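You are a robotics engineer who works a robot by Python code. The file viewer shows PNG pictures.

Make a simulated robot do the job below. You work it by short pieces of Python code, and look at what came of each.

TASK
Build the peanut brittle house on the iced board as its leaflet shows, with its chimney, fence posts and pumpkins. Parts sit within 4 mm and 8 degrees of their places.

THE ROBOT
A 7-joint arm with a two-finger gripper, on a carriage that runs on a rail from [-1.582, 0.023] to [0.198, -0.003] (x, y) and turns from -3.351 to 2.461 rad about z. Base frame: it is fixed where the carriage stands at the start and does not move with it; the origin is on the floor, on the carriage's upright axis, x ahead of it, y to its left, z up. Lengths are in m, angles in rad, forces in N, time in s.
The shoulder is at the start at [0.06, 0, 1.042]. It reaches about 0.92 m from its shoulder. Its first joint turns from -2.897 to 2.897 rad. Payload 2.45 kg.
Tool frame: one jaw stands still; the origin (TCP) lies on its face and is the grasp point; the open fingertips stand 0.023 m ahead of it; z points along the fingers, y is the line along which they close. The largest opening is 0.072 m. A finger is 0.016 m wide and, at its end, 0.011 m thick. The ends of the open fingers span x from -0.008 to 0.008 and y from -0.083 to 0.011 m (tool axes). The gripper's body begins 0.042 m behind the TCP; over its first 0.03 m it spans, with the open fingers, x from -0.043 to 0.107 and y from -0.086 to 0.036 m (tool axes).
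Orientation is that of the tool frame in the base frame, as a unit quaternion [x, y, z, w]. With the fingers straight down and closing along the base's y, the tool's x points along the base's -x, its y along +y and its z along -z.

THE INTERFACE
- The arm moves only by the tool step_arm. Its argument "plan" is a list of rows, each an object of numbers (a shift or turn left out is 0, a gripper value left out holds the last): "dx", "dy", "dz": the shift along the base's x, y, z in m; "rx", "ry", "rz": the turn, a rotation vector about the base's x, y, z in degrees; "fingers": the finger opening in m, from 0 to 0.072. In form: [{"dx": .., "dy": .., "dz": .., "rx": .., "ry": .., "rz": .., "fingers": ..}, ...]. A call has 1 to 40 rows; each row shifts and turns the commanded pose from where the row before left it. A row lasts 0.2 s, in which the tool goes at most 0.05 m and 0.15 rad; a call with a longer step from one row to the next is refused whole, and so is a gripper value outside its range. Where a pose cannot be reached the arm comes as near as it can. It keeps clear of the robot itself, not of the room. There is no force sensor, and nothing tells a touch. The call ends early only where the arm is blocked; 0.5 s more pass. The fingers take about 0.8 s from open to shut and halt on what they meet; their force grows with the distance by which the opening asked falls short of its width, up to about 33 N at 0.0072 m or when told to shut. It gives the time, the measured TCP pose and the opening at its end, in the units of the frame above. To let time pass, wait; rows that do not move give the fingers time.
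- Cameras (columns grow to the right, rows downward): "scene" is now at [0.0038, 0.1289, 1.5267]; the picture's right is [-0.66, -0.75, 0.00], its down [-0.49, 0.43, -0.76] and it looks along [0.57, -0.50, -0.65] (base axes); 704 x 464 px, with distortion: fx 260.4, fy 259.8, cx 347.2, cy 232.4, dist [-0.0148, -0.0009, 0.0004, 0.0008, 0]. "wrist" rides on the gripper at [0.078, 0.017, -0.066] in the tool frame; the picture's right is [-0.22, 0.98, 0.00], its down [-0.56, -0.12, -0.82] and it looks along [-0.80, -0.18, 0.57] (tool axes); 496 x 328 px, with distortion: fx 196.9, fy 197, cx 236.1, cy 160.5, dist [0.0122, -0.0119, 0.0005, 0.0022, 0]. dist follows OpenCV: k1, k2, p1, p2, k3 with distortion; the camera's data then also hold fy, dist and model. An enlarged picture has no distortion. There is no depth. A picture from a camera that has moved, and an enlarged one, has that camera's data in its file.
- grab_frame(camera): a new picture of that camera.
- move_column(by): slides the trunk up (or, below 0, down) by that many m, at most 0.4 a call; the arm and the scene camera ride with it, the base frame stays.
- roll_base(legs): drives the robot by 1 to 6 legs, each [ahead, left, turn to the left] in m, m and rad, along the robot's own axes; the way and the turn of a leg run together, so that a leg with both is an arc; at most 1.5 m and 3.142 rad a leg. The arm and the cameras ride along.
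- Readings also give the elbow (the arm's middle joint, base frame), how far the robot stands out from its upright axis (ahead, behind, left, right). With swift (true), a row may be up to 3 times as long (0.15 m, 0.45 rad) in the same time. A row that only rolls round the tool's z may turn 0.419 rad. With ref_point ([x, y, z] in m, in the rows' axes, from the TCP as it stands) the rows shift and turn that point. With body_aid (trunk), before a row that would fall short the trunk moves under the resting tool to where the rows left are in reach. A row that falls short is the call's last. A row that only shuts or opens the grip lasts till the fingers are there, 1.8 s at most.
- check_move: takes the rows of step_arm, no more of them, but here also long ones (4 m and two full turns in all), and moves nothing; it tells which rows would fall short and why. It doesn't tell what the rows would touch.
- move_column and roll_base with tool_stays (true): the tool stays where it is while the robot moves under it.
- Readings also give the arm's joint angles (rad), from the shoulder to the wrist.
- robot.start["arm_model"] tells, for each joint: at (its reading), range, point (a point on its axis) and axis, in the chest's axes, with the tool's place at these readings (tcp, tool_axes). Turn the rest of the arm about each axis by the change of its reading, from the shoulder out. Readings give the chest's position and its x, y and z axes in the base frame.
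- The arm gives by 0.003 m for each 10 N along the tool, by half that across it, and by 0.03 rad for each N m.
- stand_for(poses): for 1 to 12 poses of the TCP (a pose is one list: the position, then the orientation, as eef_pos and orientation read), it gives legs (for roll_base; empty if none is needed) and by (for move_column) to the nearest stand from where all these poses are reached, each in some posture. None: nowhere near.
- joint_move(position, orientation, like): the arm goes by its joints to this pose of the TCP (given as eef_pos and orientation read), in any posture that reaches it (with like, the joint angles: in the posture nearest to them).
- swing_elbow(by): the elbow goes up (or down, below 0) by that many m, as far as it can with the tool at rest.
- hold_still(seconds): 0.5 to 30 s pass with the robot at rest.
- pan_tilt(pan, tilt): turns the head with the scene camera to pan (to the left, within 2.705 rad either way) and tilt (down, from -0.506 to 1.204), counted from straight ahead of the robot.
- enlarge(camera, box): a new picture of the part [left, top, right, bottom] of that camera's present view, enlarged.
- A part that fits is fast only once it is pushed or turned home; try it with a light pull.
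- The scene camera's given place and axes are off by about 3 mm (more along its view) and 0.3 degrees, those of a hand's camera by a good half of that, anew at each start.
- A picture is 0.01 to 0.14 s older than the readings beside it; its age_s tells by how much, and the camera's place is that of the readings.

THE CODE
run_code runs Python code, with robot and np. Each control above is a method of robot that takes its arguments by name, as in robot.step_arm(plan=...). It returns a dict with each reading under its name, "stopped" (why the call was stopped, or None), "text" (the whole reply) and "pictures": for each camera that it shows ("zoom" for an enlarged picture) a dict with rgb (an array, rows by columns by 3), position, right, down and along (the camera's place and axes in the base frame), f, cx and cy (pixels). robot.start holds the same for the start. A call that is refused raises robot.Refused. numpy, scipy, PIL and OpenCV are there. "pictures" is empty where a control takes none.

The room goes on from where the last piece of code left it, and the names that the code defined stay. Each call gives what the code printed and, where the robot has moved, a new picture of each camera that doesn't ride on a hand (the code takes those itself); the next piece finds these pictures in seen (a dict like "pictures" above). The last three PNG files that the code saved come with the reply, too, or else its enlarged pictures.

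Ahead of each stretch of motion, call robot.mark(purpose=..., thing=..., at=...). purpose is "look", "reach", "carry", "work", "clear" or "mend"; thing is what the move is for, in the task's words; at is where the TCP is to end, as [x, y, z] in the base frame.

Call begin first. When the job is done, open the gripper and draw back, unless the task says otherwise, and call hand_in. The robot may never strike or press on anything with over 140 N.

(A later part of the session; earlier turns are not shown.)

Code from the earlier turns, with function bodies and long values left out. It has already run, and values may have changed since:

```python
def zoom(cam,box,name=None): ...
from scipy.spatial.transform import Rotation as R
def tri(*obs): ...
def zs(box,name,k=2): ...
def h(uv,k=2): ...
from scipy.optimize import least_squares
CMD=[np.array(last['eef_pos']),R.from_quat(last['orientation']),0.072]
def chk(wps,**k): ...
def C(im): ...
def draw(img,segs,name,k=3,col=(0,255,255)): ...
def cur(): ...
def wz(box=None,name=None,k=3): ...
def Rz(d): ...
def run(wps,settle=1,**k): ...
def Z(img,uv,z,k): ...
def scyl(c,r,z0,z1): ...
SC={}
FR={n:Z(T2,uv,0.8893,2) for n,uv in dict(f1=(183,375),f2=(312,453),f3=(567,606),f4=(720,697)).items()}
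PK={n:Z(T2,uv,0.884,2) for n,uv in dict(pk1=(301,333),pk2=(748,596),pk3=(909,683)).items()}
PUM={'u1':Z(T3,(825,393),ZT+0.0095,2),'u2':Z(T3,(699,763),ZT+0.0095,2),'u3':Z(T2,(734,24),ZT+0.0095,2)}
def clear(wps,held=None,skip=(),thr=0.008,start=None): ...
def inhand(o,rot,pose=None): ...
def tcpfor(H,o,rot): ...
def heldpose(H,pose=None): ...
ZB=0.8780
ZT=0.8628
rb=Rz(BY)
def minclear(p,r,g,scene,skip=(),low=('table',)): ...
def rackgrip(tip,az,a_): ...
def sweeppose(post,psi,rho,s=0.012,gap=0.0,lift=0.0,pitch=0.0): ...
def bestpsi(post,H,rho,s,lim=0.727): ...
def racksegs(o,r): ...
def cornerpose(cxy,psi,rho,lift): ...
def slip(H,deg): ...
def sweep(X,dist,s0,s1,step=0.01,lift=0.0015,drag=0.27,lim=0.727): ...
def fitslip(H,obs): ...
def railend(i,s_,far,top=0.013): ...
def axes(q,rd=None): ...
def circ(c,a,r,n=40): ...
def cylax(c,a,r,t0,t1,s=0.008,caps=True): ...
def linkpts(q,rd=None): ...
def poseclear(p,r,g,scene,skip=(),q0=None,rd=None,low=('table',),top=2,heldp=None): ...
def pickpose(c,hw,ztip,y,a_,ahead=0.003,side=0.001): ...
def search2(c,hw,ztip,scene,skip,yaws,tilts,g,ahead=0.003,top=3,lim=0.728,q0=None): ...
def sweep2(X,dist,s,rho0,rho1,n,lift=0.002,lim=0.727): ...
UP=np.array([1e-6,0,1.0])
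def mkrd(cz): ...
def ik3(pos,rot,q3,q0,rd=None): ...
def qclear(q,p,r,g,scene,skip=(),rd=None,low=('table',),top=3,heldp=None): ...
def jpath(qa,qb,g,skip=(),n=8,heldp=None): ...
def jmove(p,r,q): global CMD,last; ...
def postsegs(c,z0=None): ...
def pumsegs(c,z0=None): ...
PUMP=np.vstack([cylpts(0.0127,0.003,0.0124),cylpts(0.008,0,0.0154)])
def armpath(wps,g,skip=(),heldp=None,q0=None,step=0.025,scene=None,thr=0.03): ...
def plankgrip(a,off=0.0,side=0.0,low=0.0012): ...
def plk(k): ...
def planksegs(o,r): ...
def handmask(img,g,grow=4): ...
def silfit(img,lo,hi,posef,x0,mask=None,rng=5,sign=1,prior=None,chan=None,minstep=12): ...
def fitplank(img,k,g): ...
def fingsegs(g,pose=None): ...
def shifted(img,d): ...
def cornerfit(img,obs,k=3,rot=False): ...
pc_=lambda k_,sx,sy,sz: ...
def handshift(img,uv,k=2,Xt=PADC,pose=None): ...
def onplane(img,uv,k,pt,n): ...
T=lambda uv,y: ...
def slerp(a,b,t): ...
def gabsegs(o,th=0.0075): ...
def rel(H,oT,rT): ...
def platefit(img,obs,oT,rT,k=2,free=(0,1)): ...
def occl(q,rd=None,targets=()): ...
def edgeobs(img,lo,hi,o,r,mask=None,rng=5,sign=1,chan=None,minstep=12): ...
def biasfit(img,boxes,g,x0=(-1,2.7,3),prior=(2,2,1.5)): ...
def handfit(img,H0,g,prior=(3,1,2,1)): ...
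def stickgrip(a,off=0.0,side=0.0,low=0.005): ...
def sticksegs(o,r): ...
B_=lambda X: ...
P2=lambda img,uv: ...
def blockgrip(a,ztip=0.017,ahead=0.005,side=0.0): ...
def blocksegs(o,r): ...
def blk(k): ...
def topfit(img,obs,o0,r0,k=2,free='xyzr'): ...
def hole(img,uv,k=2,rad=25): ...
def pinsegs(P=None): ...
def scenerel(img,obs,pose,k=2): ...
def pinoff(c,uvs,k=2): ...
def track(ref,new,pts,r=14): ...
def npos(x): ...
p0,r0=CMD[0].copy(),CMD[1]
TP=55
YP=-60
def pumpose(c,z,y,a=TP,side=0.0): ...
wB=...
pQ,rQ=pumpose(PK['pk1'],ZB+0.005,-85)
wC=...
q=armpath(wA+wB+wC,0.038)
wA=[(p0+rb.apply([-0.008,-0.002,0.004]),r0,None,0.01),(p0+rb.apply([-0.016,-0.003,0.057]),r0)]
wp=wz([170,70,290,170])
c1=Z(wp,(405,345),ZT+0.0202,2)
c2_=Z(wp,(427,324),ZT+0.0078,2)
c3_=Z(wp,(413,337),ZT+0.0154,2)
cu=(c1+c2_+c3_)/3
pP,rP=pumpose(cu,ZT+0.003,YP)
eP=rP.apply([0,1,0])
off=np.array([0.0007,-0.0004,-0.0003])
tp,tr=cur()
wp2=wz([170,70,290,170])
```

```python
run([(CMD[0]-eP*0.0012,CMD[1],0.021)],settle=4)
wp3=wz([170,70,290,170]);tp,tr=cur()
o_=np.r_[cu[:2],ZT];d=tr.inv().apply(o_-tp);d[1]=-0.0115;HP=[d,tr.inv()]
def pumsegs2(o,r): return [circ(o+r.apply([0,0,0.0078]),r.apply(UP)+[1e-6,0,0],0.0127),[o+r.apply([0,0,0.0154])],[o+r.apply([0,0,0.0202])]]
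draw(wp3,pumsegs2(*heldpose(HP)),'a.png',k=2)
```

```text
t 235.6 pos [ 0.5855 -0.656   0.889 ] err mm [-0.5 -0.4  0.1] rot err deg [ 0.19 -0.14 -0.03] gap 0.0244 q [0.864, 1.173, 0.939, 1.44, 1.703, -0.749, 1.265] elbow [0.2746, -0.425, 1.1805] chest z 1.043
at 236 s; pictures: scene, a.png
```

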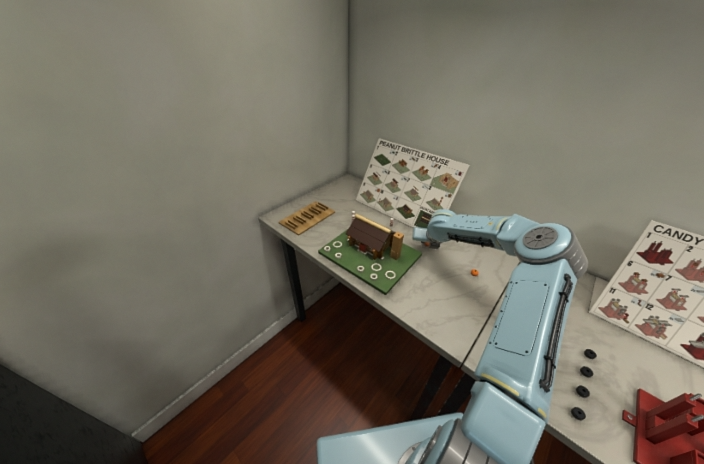

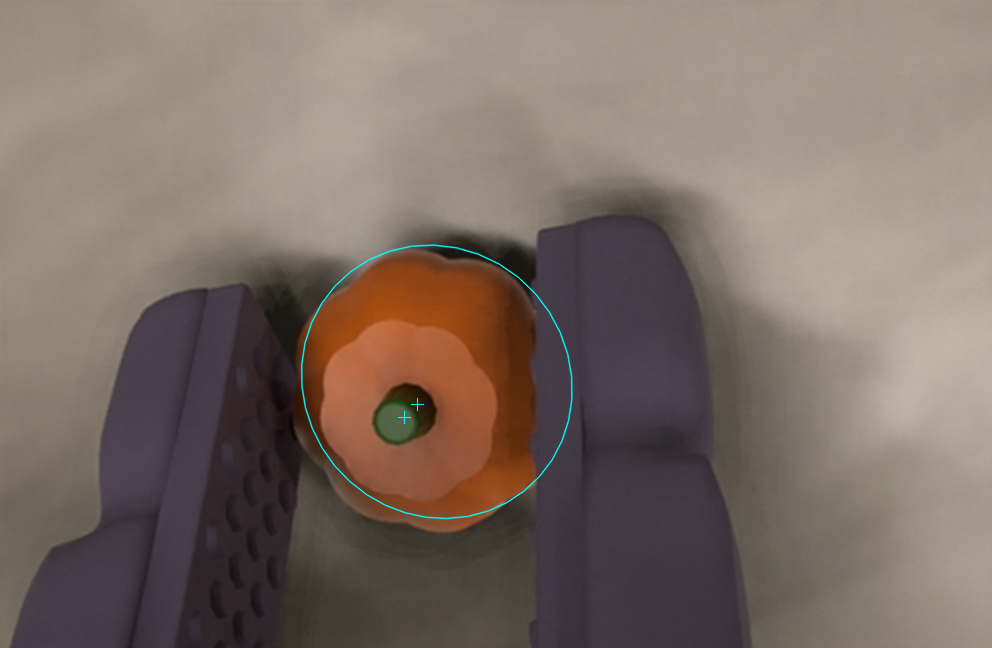

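```python
def pumhand(img,stem,top,z0):
    a_=Z(img,stem,z0+0.0202,2);b_=Z(img,top,z0+0.0154,2);print('stem vs top mm',np.round((a_-b_)[:2]*1000,1))
    return inhand(np.r_[(a_+b_)[:2]/2,z0],R.identity(),img['tcp'])
HP=pumhand(wp3,(396,423),(409,410),ZT);print(np.round(HP[0]*1000,1))
del SC['u3']
rot1=Rz(-85-YP)
pQ,rQ=tcpfor(HP,np.r_[PK['pk1'][:2],ZB+0.024],rot1);p0,r0=CMD[0].copy(),CMD[1]
wC=[(p0+[0,0.003,0.04],r0),(np.array([0.625,-0.615,1.02]),slerp(r0,rQ,0.25),None,0.045),(np.array([0.70,-0.545,1.05]),slerp(r0,rQ,0.5),None,0.045),(np.array([0.785,-0.44,1.04]),slerp(r0,rQ,0.85),None,0.045),(pQ+[-0.004,0.002,0.05],rQ),(pQ,rQ,None,0.025)]
hp=HP[1].apply(PUMP)+HP[0];print(PUMP.min(0),PUMP.max(0))
clear(wC,held=(hp,0.025),skip=('table',),thr=0.025);armpath(wC,0.025);chk(wC)
```

```text
stem vs top mm [0. 0.]
[ -9.9 -12.3  25.1]
[-0.0125 -0.0127  0.    ] [0.0127 0.0127 0.0154]
clearance [(('fix', 'fl'), (0.0071, '86/89')), (('fix', 'gf'), (0.0113, '87/89')), (('held', 'fl'), (0.0154, '85/89')), (('held', 'pk1'), (0.018, '89/89')), (('fix', 'pk1'), (0.0207, '89/89')), (('mov', 'pk1'), (0.0208, '89/89')), (('held', 'board'), (0.0233, '89/89')), (('held', 'gf'), (0.025, '85/89'))]
arm [] end q [ 0.08  1.07  0.71  1.28  2.1  -1.31  2.21] ik err 0.0
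18 rows; max wrist dist 0.6340 every row is in reach
at 236 s; pictures: scene
```

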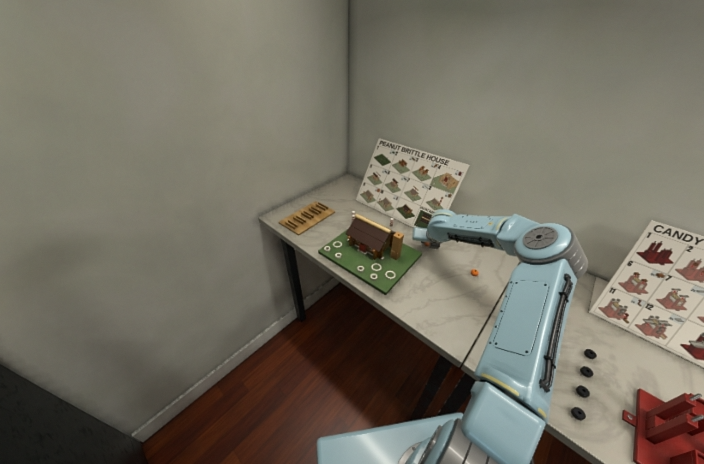

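```python
pQ,rQ=tcpfor(HP,np.r_[PK['pk1'][:2]+[0,0.006],ZB+0.022],rot1)
wC=[(p0+[0,0.003,0.04],r0),(np.array([0.625,-0.615,1.02]),slerp(r0,rQ,0.25),None,0.045),(np.array([0.70,-0.545,1.05]),slerp(r0,rQ,0.5),None,0.045),(np.array([0.785,-0.43,1.04]),slerp(r0,rQ,0.85),None,0.045),(pQ+[0.0,0.016,0.05],rQ),(pQ,rQ,None,0.028)]
clear(wC,held=(hp,0.025),skip=('table',),thr=0.022)
robot.mark(purpose='carry',thing='pumpkin',at=[float(v) for v in tcpfor(HP,np.r_[PK['pk1'][:2],ZB],rot1)[0]])
run(wC)
def ringsegs(c,z,rs): return [circ(np.r_[c[:2],z],UP,r_) for r_ in rs]
wq=wz([150,40,310,180]);draw(wq,pumsegs2(*heldpose(HP))[1:]+ringsegs(PK['pk1'],ZB+0.0035,(0.0157,)),'a.png',k=3)
w2=wz(None,'b.png');z3=zs([322,228,372,272],'c.png')
```

```text
clearance [(('held', 'pk1'), (0.016, '92/92')), (('fix', 'gf'), (0.0163, '90/92')), (('fix', 'fl'), (0.0171, '90/92')), (('fix', 'pk1'), (0.0187, '92/92')), (('mov', 'pk1'), (0.0188, '92/92')), (('held', 'f1'), (0.0197, '92/92')), (('held', 'board'), (0.0213, '92/92'))]
t 239.6 pos [ 0.8252 -0.396   0.9245] err mm [-1.9  2.2 -1.7] rot err deg [ 0.19 -0.19 -0.04] gap 0.0244 q [0.075, 1.061, 0.695, 1.306, 2.098, -1.295, 2.238] elbow [0.5225, -0.2808, 1.2167] chest z 1.0457
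at 240 s; pictures: scene, a.png, b.png, c.png
```

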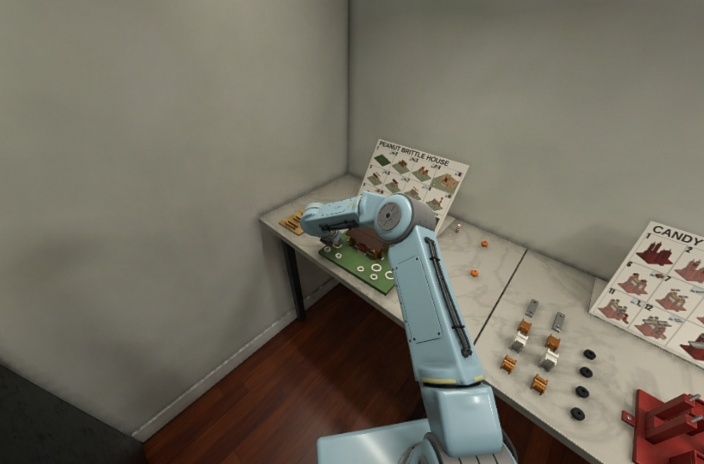

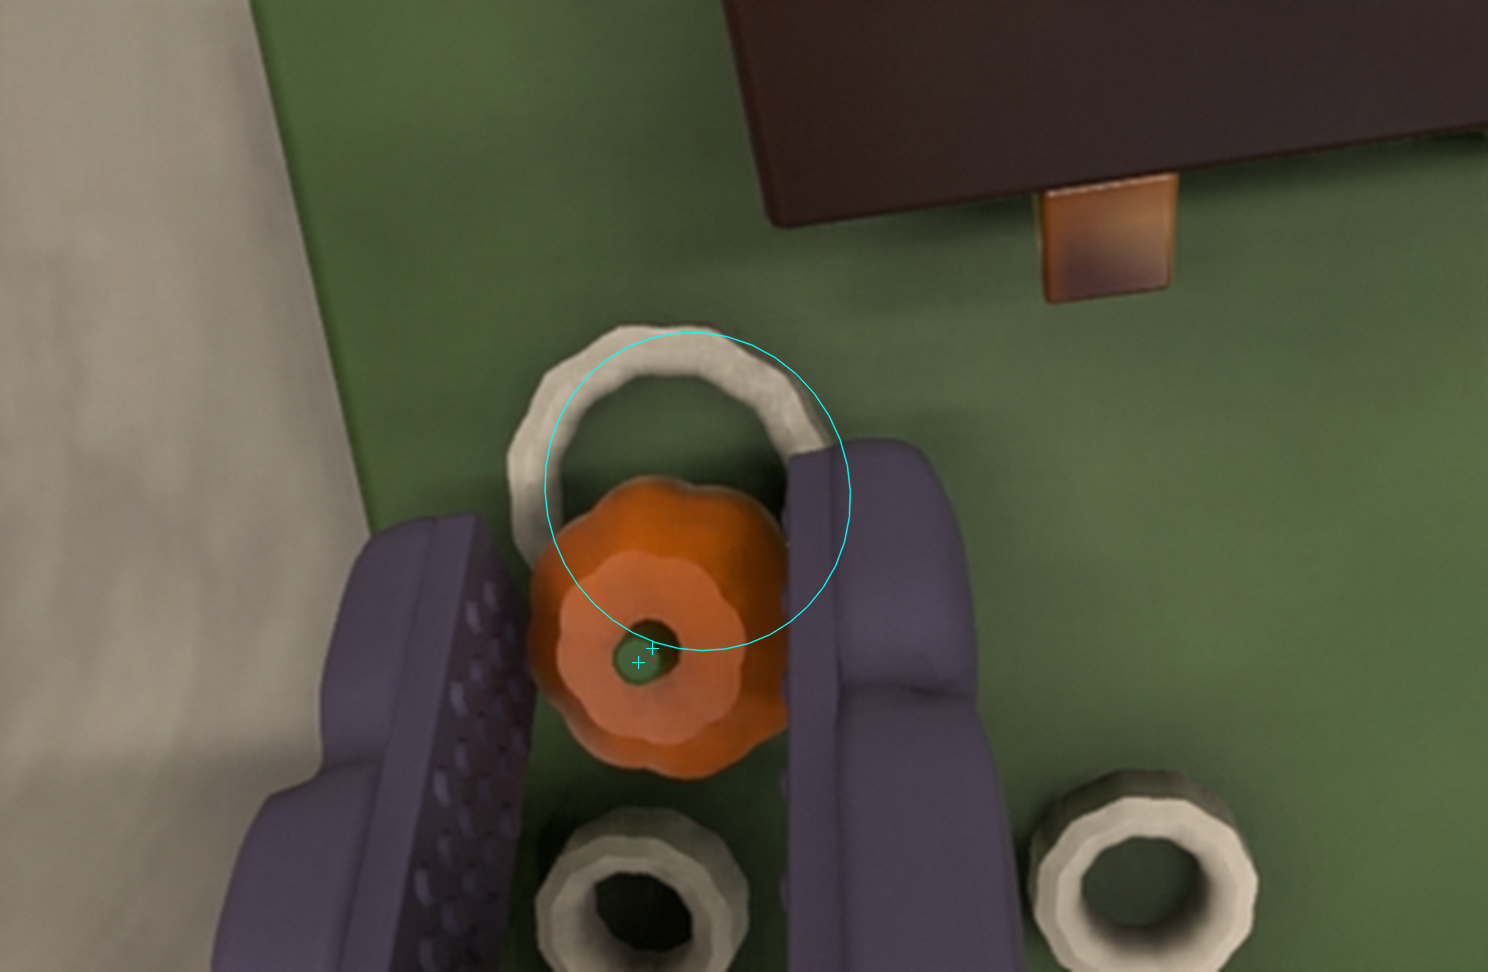

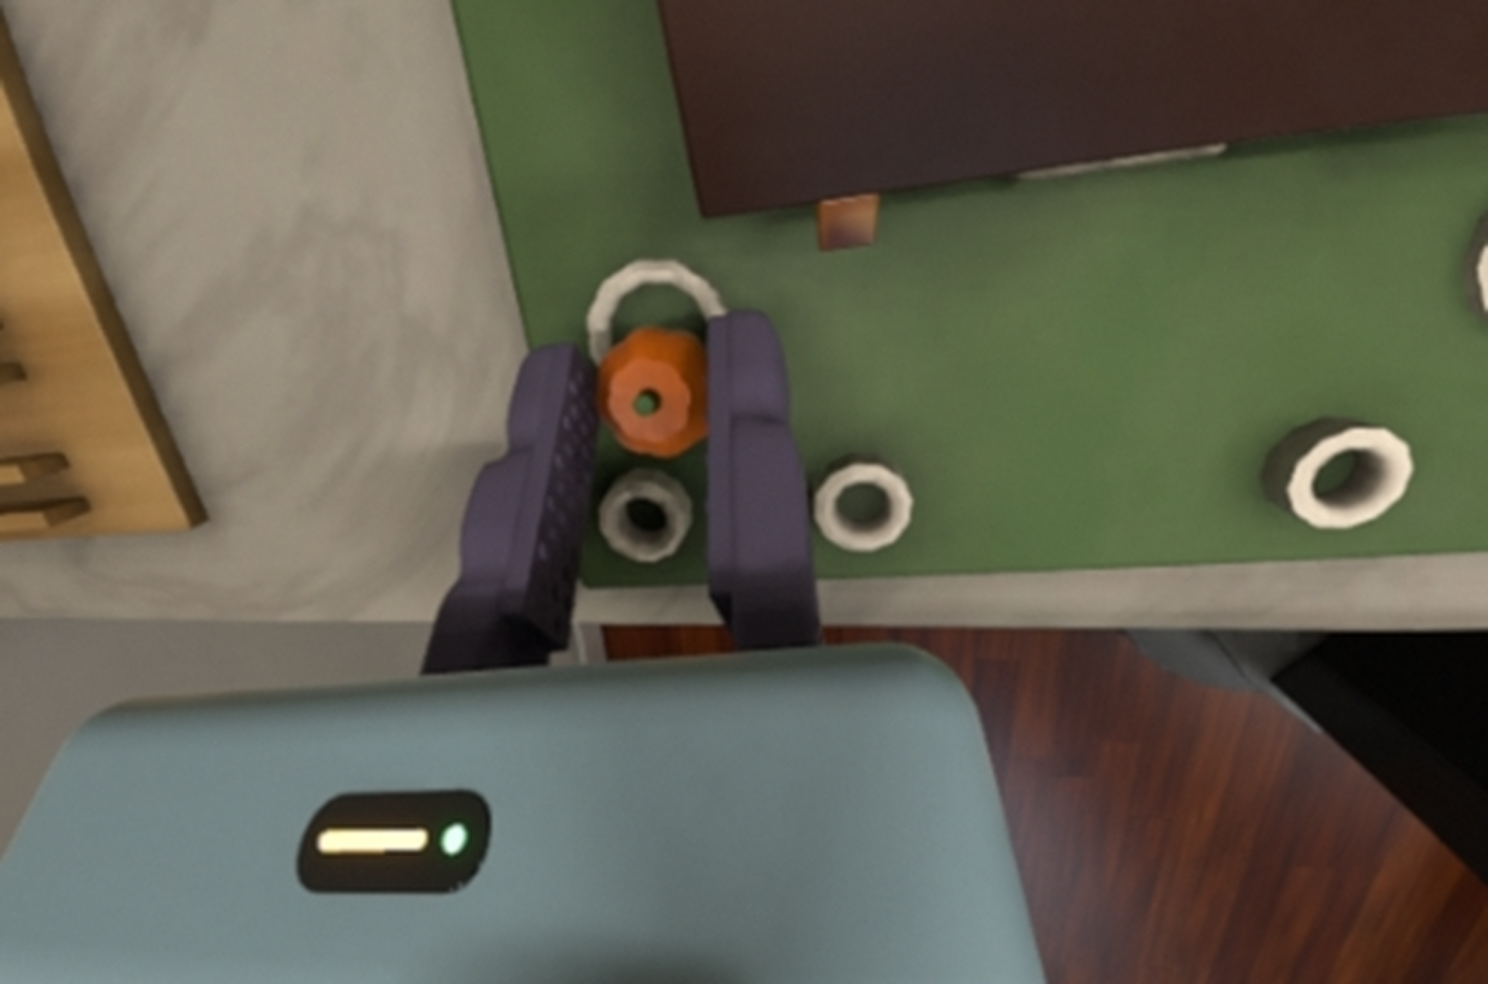

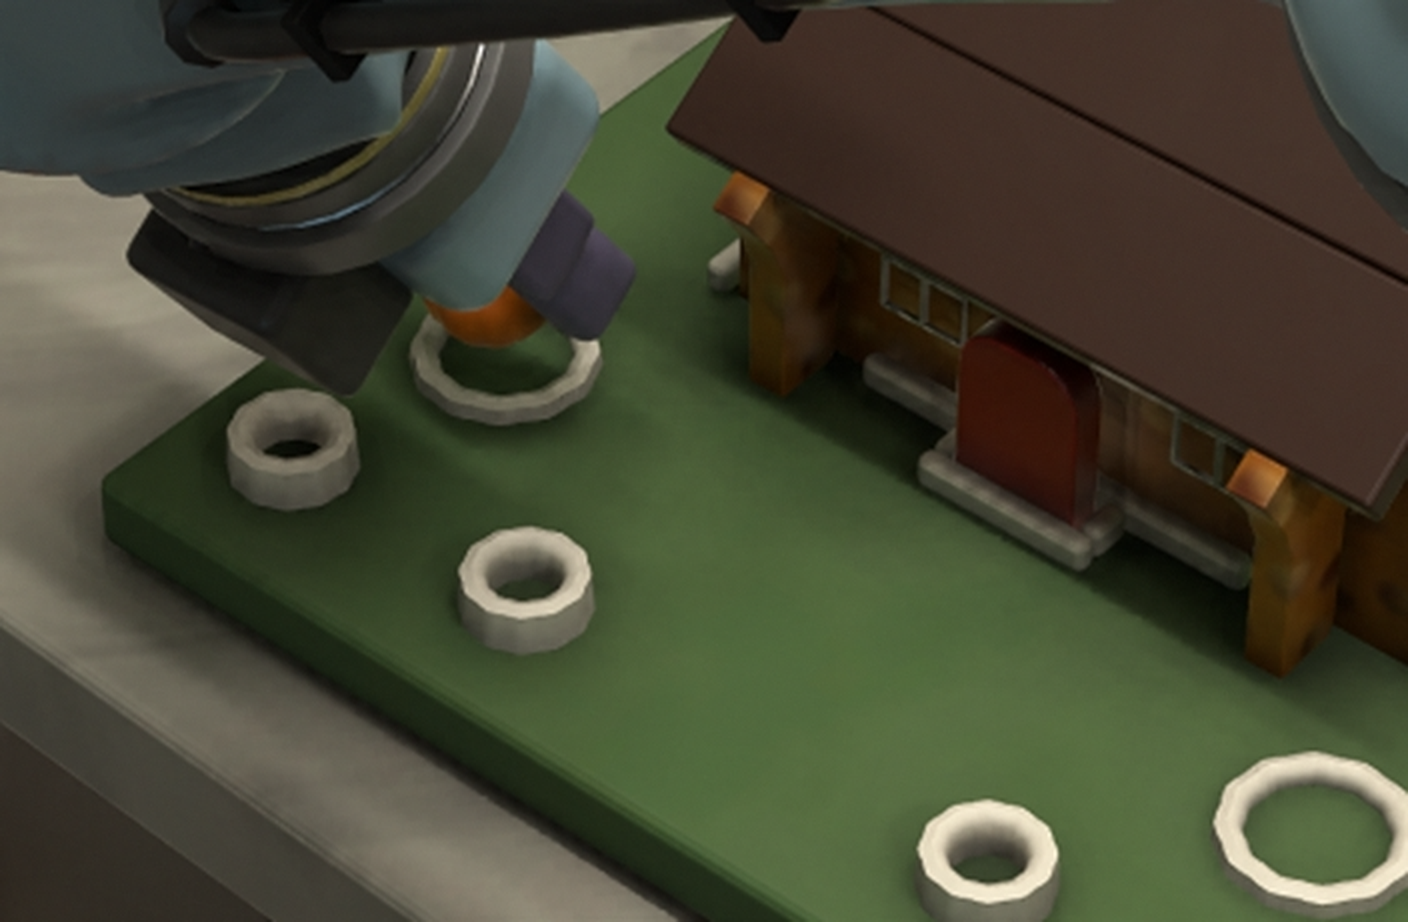

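```python
def circfit(img,uvs,z,k=3):
    X=np.array([Z(img,uv,z,k)[:2] for uv in uvs]);s=least_squares(lambda x:np.linalg.norm(X-x[:2],axis=1)-x[2],np.r_[X.mean(0),0.012]);print('circle',np.round(s.x,4),'res mm',np.round(s.fun*1000,2));return s.x
co=circfit(wq,[(507,466),(513,540),(546,373),(622,325),(712,329),(790,375),(828,443)],ZB+0.004)
ci_=circfit(wq,[(562,480),(563,515),(583,412),(640,376),(700,380),(760,412),(787,455)],ZB+0.002)
for z_ in (0.886,0.889,0.892):
    A=[Z(w2,uv,z_,3) for uv in ((643,527),(863,505),(1350,476))];print(z_,np.round(A,4),np.linalg.norm(A[0]-A[2]),np.linalg.norm(FR['f1']-FR['f3']))
f2o=circfit(wq,[(1037,870),(1062,826),(1115,797),(1183,798),(1238,832),(1257,890),(1238,945),(1038,915)],0.889)
f2i=circfit(wq,[(1082,885),(1100,848),(1145,836),(1190,852),(1140,927),(1095,912)],ZB+0.004)
rel(HP,np.r_[co[:2],ZB],rot1)
```

```text
circle [ 0.8425 -0.4092  0.0172] res mm [-0.08  0.05  0.04  0.06 -0.15  0.15 -0.06]
circle [ 0.8423 -0.4092  0.0122] res mm [-0.18 -0.03  0.32  0.09 -0.36  0.04  0.12]
0.886 [[ 0.8516 -0.3624  0.886 ]
 [ 0.7966 -0.3664  0.886 ]
 [ 0.6966 -0.3691  0.886 ]] 0.15522973462009948 0.15457418110854346
0.889 [[ 0.8507 -0.3638  0.889 ]
 [ 0.7969 -0.3677  0.889 ]
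 [ 0.6991 -0.3703  0.889 ]] 0.1517678545996423 0.15457418110854346
0.892 [[ 0.8498 -0.3652  0.892 ]
 [ 0.7972 -0.3689  0.892 ]
 [ 0.7016 -0.3715  0.892 ]] 0.14830597457918507 0.15457418110854346
circle [ 0.7969 -0.3672  0.011 ] res mm [ 0.07  0.16 -0.04 -0.15  0.07  0.    0.03 -0.15]
circle [ 0.7967 -0.3657  0.0057] res mm [ 0.28 -0.03 -0.48  0.46 -0.32  0.08]
off (len,up,normal) mm [-7.4  5.5 20.3] deg [ 0.25 -0.09 -0.04]
at 240 s; pictures: none, as the robot has not moved
```

```python
cR=np.array([0.8424,-0.4092])
p1,r1=tcpfor(HP,np.r_[cR,ZB+0.0075],rot1)
run([(p1+[0.001,-0.001,0.001],r1,None,0.01)])
rel(HP,np.r_[cR,ZB],R.identity())
wq=wz([150,60,310,180]);draw(wq,pumsegs2(*heldpose(HP))[1:]+ringsegs(cR,ZB+0.004,(0.017,)),'a.png',k=3)
z3=zs([328,232,358,258],'c.png')
```

```text
t 240.5 pos [ 0.829  -0.4046  0.9117] err mm [-1.5  0.5 -1. ] rot err deg [ 0.13 -0.21 -0.06] gap 0.0244 q [0.079, 1.1, 0.703, 1.267, 2.075, -1.297, 2.227] elbow [0.5264, -0.2831, 1.2029] chest z 1.0449
off (len,up,normal) mm [-0.4 -0.5  7.5] deg [  0.17  -0.18 -25.06]
at 241 s; pictures: scene, a.png, c.png
```

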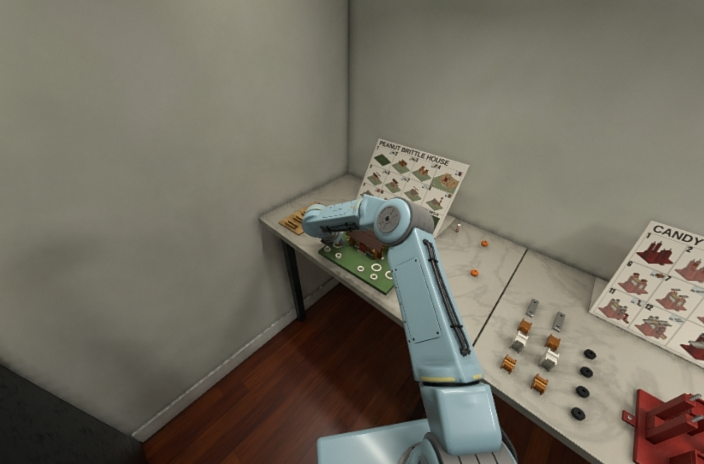

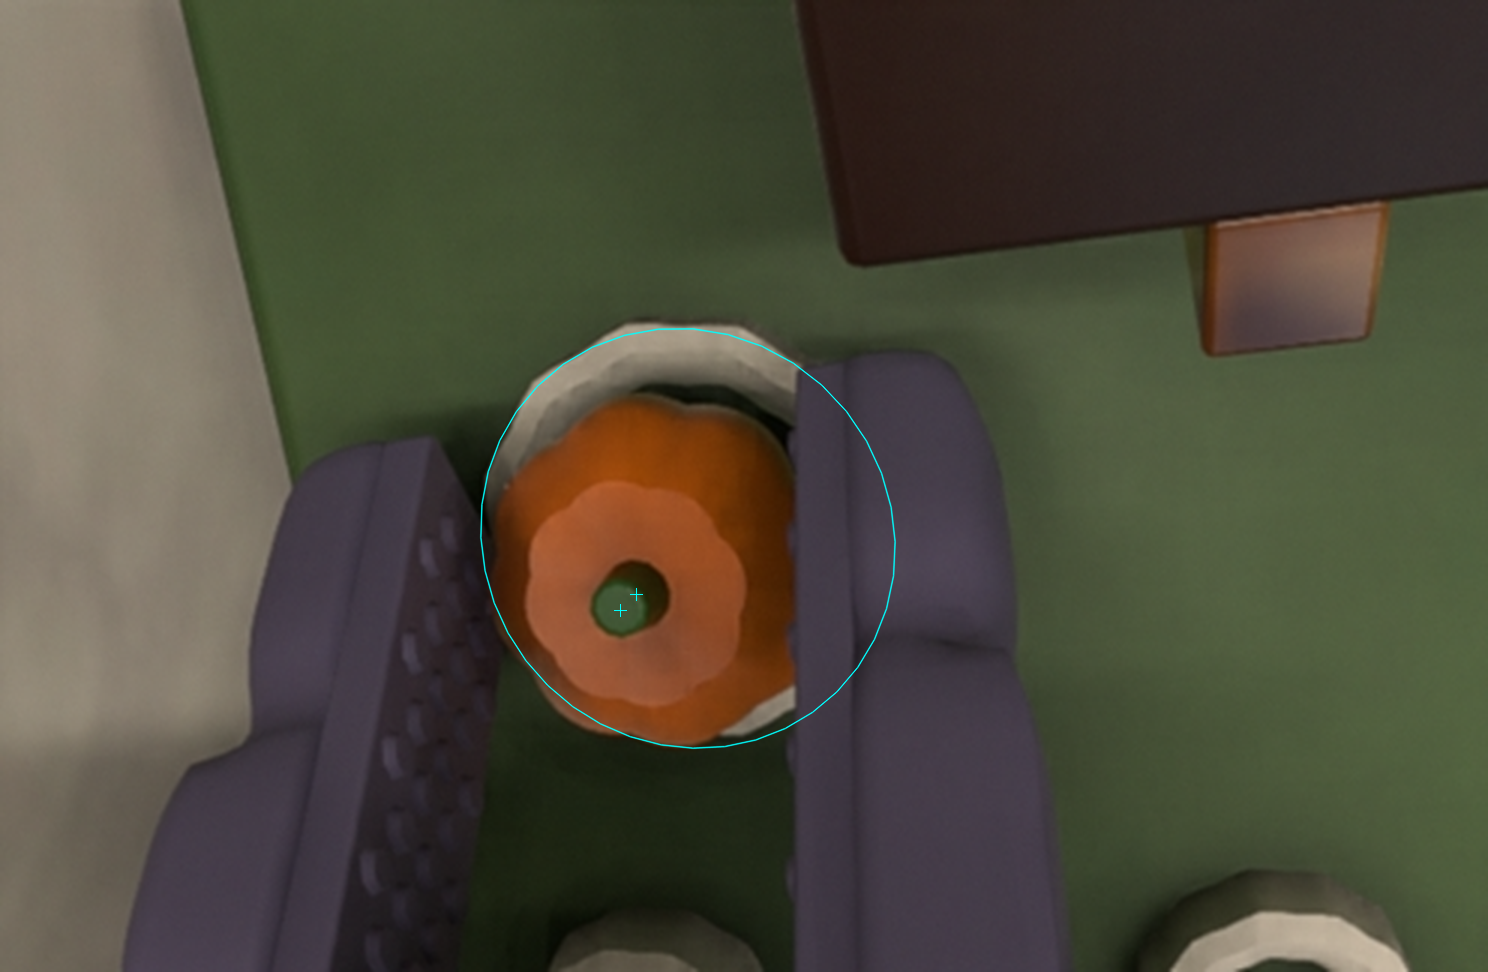

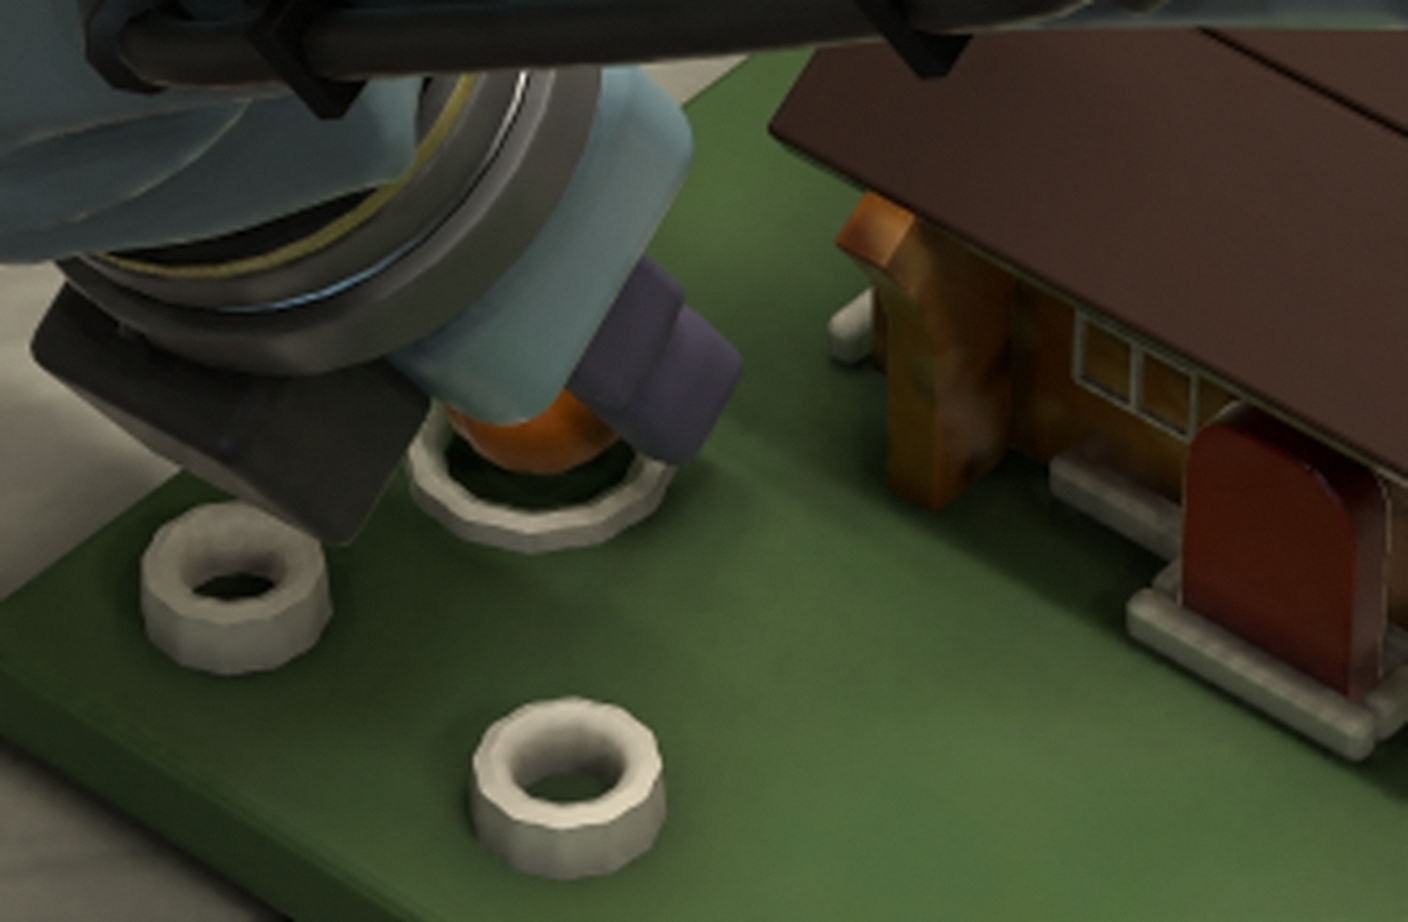

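```python
run([(CMD[0]+[0.0003,0.0001,-0.0062],CMD[1],None,0.004)])
rel(HP,np.r_[cR,ZB],R.identity())
wq=wz([150,60,310,180]);draw(wq,pumsegs2(*heldpose(HP))[1:]+ringsegs(cR,ZB+0.004,(0.017,)),'a.png',k=2)
z3=zs([328,232,358,258],'c.png')
```

```text
t 241.3 pos [ 0.8296 -0.4058  0.907 ] err mm [-1.2 -0.8  0.5] rot err deg [ 0.08 -0.27 -0.12] gap 0.0244 q [0.075, 1.108, 0.698, 1.26, 2.07, -1.292, 2.229] elbow [0.53, -0.2857, 1.1988] chest z 1.045
off (len,up,normal) mm [ 0.2 -1.7  2.9] deg [  0.14  -0.25 -25.12]
at 241 s; pictures: scene, a.png, c.png
```

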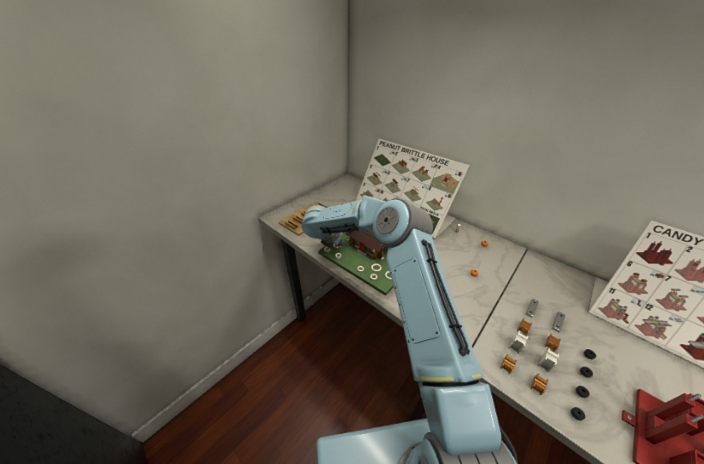

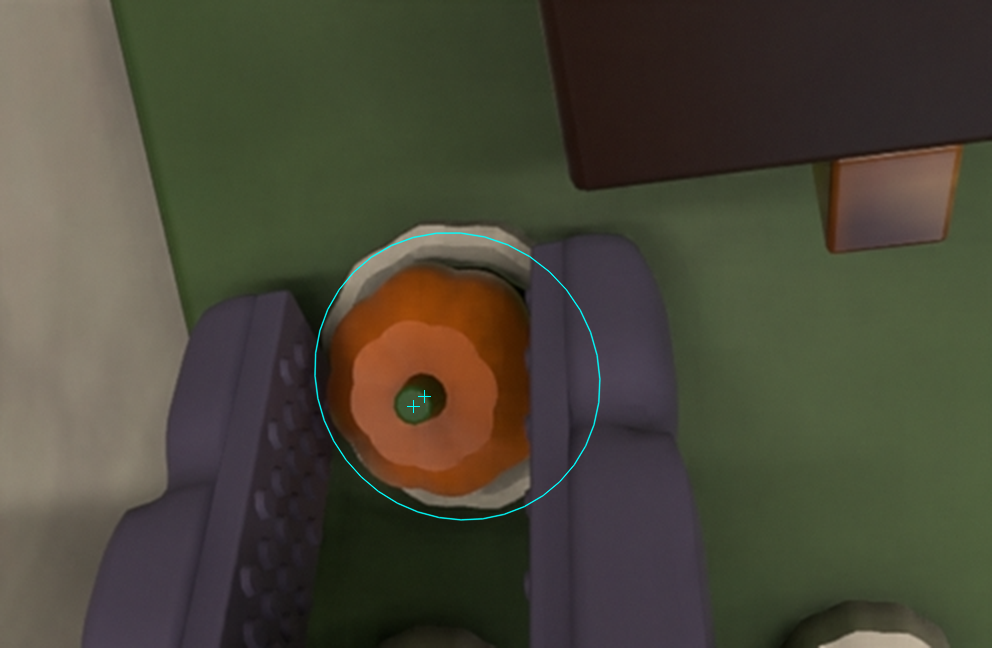

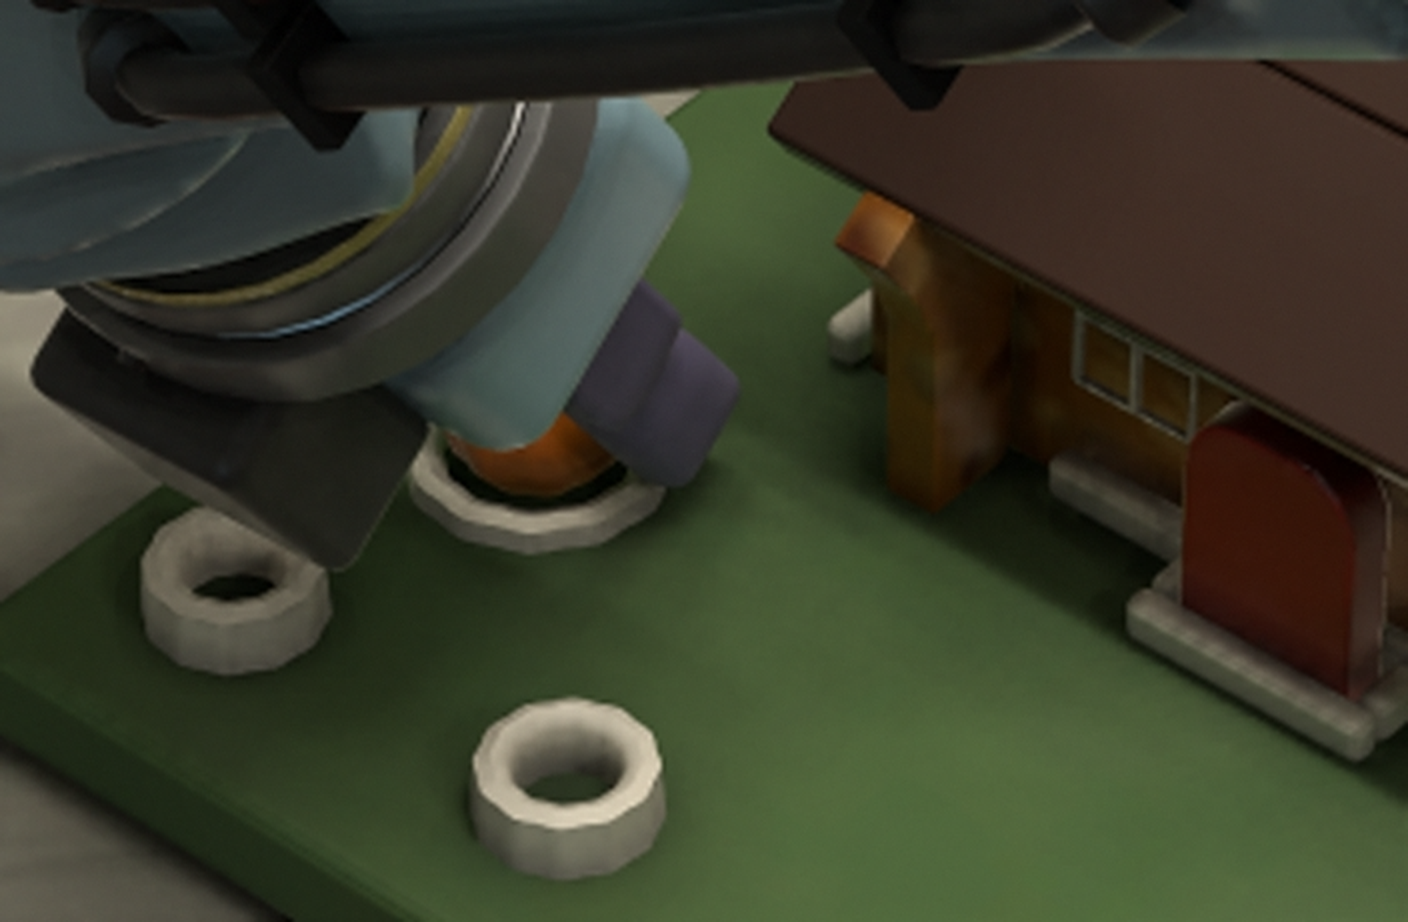

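```python
SC['U1']=scyl(np.r_[cR,0],0.0127,ZB,ZB+0.02) if True else None
p0,r0=CMD[0]+[0,0,-0.001],CMD[1];ey=r0.apply([0,1,0]);ez=r0.apply([0,0,1])
YP=-72
pP,rP=pumpose(PUM['u2'],ZT+0.003,YP);eP=rP.apply([0,1,0])
wA=[(p0,r0,0.038),(p0,r0),(p0+ey*0.002+[0,0,0.003],r0),(p0+ey*0.002-ez*0.02+[0,0,0.035],r0,None,0.028)]
wB=[(np.array([0.78,-0.375,0.985]),r0,None,0.048),(np.array([0.58,-0.41,0.99]),slerp(r0,rP,0.4),None,0.048),(np.array([0.42,-0.585,0.955]),slerp(r0,rP,0.9),None,0.048),(pP+[0,0,0.03]+eP*0.005,rP)]
clear(wA+wB+[(pP,rP)],thr=0.025,skip=('table','board'));q=armpath(wA+wB+[(pP,rP)],0.038);print(axes(q)[0][3]);chk(wA+wB)
```

```text
clearance [(('fix', 'pk1'), (-0.002, '1/113')), (('fix', 'U1'), (-0.0016, '1/113')), (('fix', 'u2'), (-0.0005, '113/113')), (('mov', 'pk1'), (0.0095, '3/113')), (('mov', 'u2'), (0.0097, '109/113')), (('mov', 'U1'), (0.0122, '5/113')), (('fix', 'fl'), (0.0133, '9/113')), (('fix', 'gf'), (0.0151, '8/113')), (('mov', 'f1'), (0.0242, '2/113'))]
arm [] end q [ 1.16  0.93  0.76  1.89  1.29 -0.54  1.75] ik err 0.0
[ 0.1709 -0.3784  1.2637]
19 rows; max wrist dist 0.6371 every row is in reach
at 241 s; pictures: scene
```

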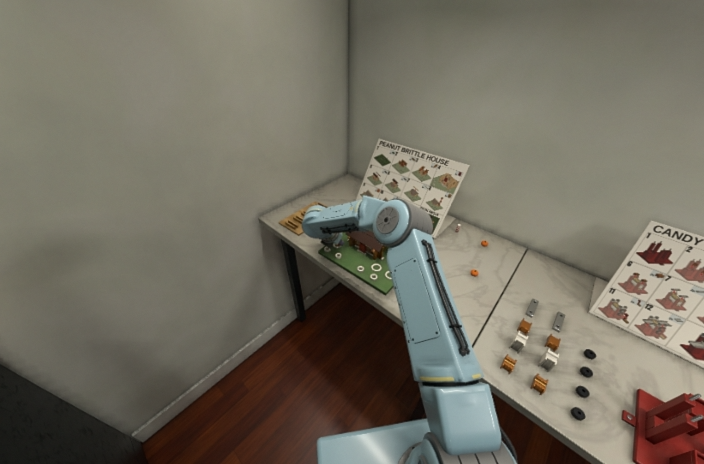

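```python
robot.mark(purpose='clear',thing='pumpkin',at=[float(v) for v in wA[-1][0]])
run(wA,settle=0)
wk1=wz([150,20,330,160]);draw(wk1,pumsegs(cR+[0,-0.001],ZB)[1:]+ringsegs(cR+[0,-0.001],ZB+0.004,(0.017,)),'a.png',k=3)
wk1f=wz()
robot.mark(purpose='reach',thing='pumpkin',at=[float(v) for v in pP])
run(wB)
wp=wz([170,70,290,170]);draw(wp,pumsegs(PUM['u2']),'b.png',k=2)
z3=zs([322,215,412,290],'c.png')
```

```text
t 242.8 pos [ 0.8253 -0.3938  0.9568] err mm [-2.5 -0.  -0. ] rot err deg [ 0.14 -0.28 -0.04] gap 0.0382 q [0.077, 1.014, 0.71, 1.297, 2.154, -1.332, 2.206] elbow [0.5127, -0.2729, 1.236] chest z 1.0449
t 246.3 pos [ 0.3841 -0.6207  0.9177] err mm [-1.7  1.1 -1.5] rot err deg [-0.13 -0.19 -0.13] gap 0.0382 q [1.155, 0.855, 0.733, 1.892, 1.391, -0.478, 1.656] elbow [0.1746, -0.3631, 1.2892] chest z 1.0449
at 246 s; pictures: scene, a.png, b.png, c.png
```

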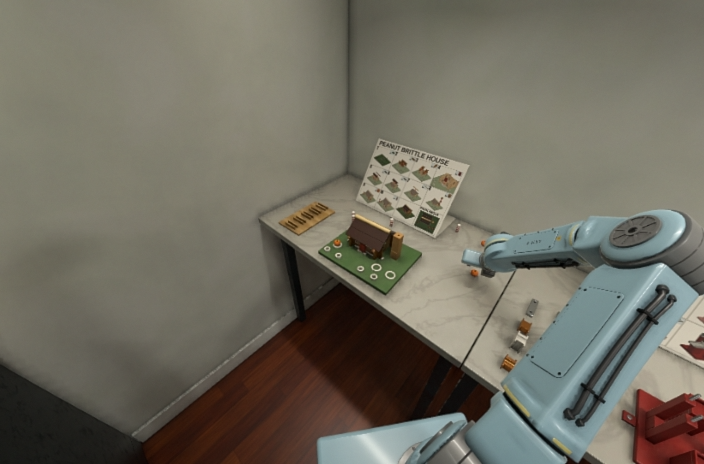

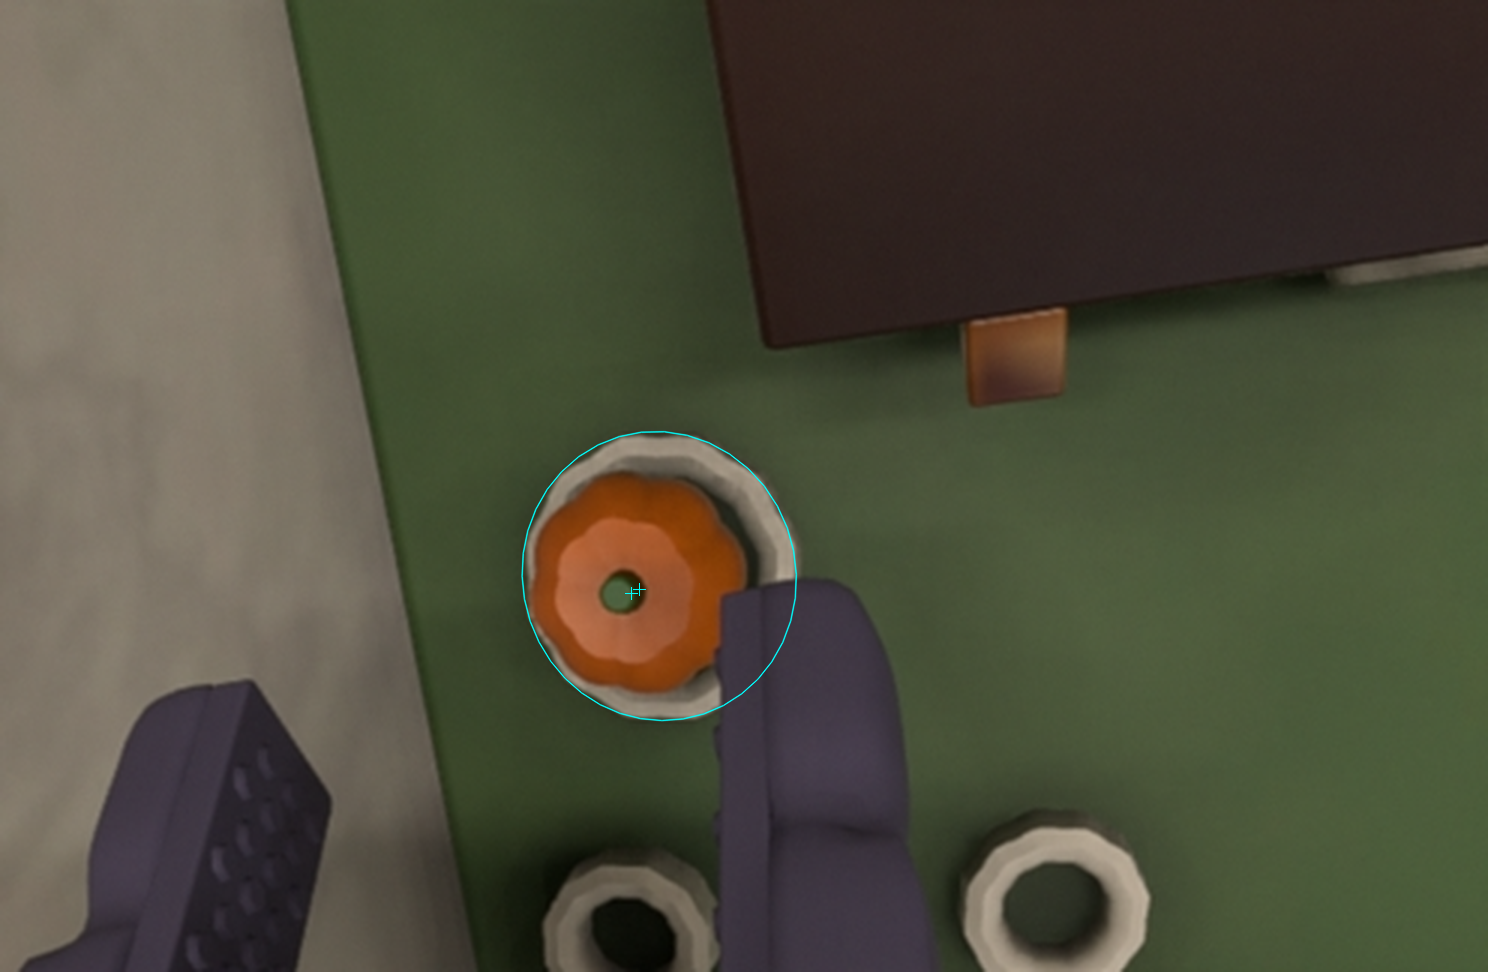

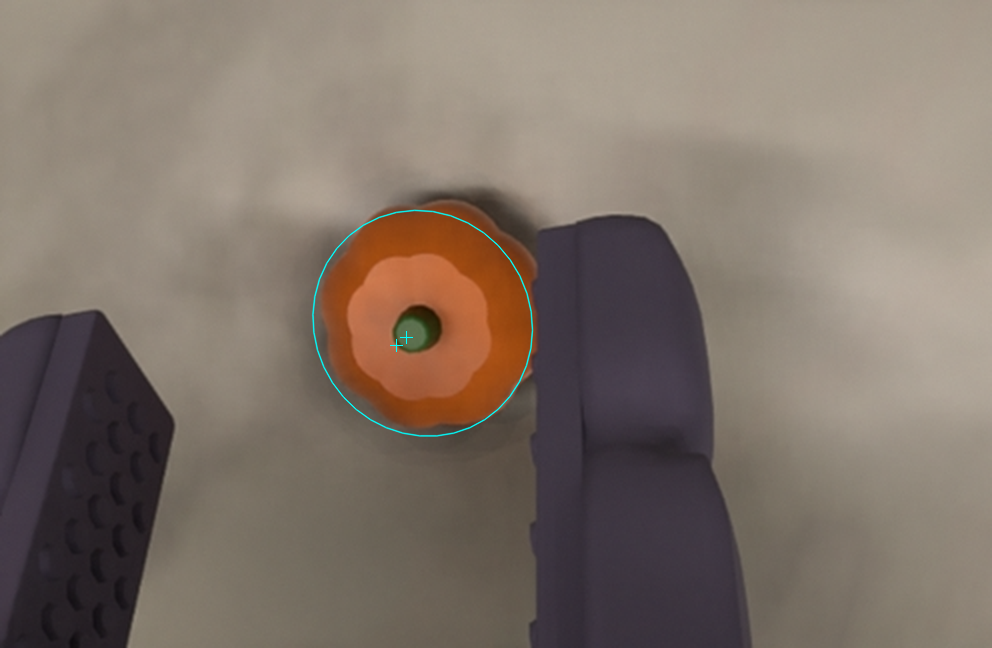

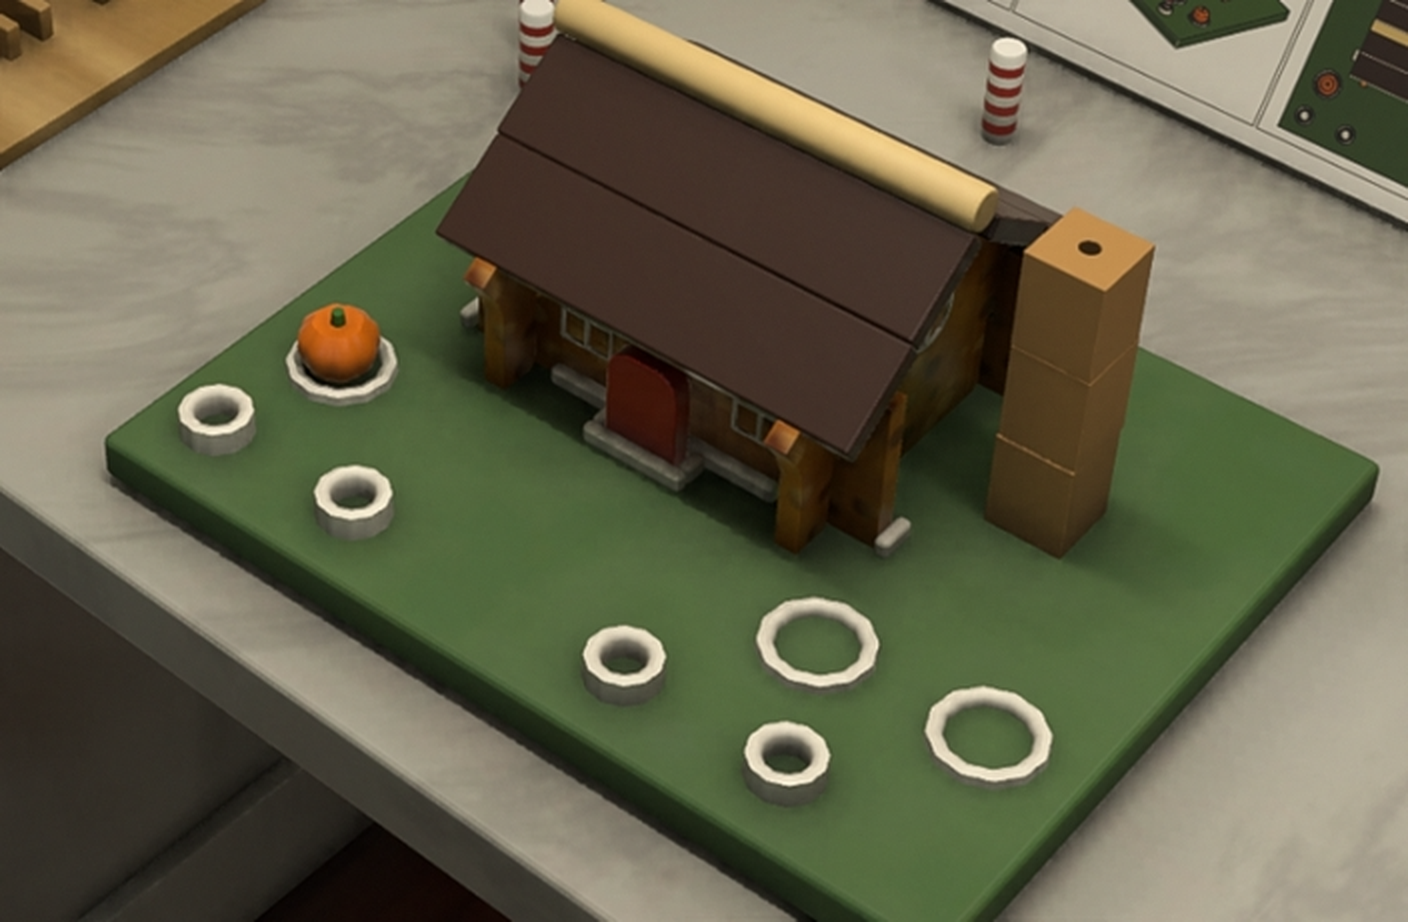

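```python
zz=zoom('scene',[326,232,350,254]);draw(zz,pumsegs(cR+[0.0,-0.001],ZB)[1:]+ringsegs(cR+[0,-0.001],ZB+0.004,(0.017,)),'c.png',k=2)
Xst,res=tri((C(z3),h((338,311),2)),(C(wk1),h((617,594),3)));Xr,res2=tri((C(z3),h((342,358),2)),(C(wk1),h((661,575),3)));print(Xst,res,Xr,res2,np.round((Xst-Xr)*1000,1))
c1=Z(wp,(411,334),ZT+0.0202,2);c3_=Z(wp,(419,326),ZT+0.0154,2);print(c1,c3_)
cu=(c1+c3_)/2
pP,rP=pumpose(cu,ZT+0.003,YP);eP=rP.apply([0,1,0]);off=np.array([0.0014,-0.0002,0.0006])
run([(pP+off+[0,0,0.01]+eP*0.003,rP),(pP+off+eP*0.0005,rP)])
tp,tr=cur();print('lowest corner above table',(tp+tr.apply([-0.008,0,0.023]))[2]-ZT,'centre in hand',np.round(tr.inv().apply(np.r_[cu[:2],ZT+0.0078]-tp)*1000,1))
wp2=wz([170,70,290,170]);draw(wp2,pumsegs(cu),'a.png',k=2)
z3=zs([458,258,492,288],'b.png')
```

```text
[ 0.8432 -0.4106  0.9009] [0.3, 0.3] [ 0.8418 -0.4108  0.8824] [0.1, 0.1] [ 1.4  0.2 18.4]
[ 0.4032 -0.6248  0.883 ] [ 0.4034 -0.6248  0.8782]
t 247.1 pos [ 0.3898 -0.6219  0.8897] err mm [-0.2  0.1 -0.1] rot err deg [-0.12 -0.18 -0.29] gap 0.0382 q [1.154, 0.932, 0.75, 1.885, 1.288, -0.538, 1.758] elbow [0.1725, -0.3784, 1.2632] chest z 1.0453
lowest corner above table 0.003533081116267711 centre in hand [ -5.4 -11.9  19.6]
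at 247 s; pictures: scene, c.png, a.png, b.png
```

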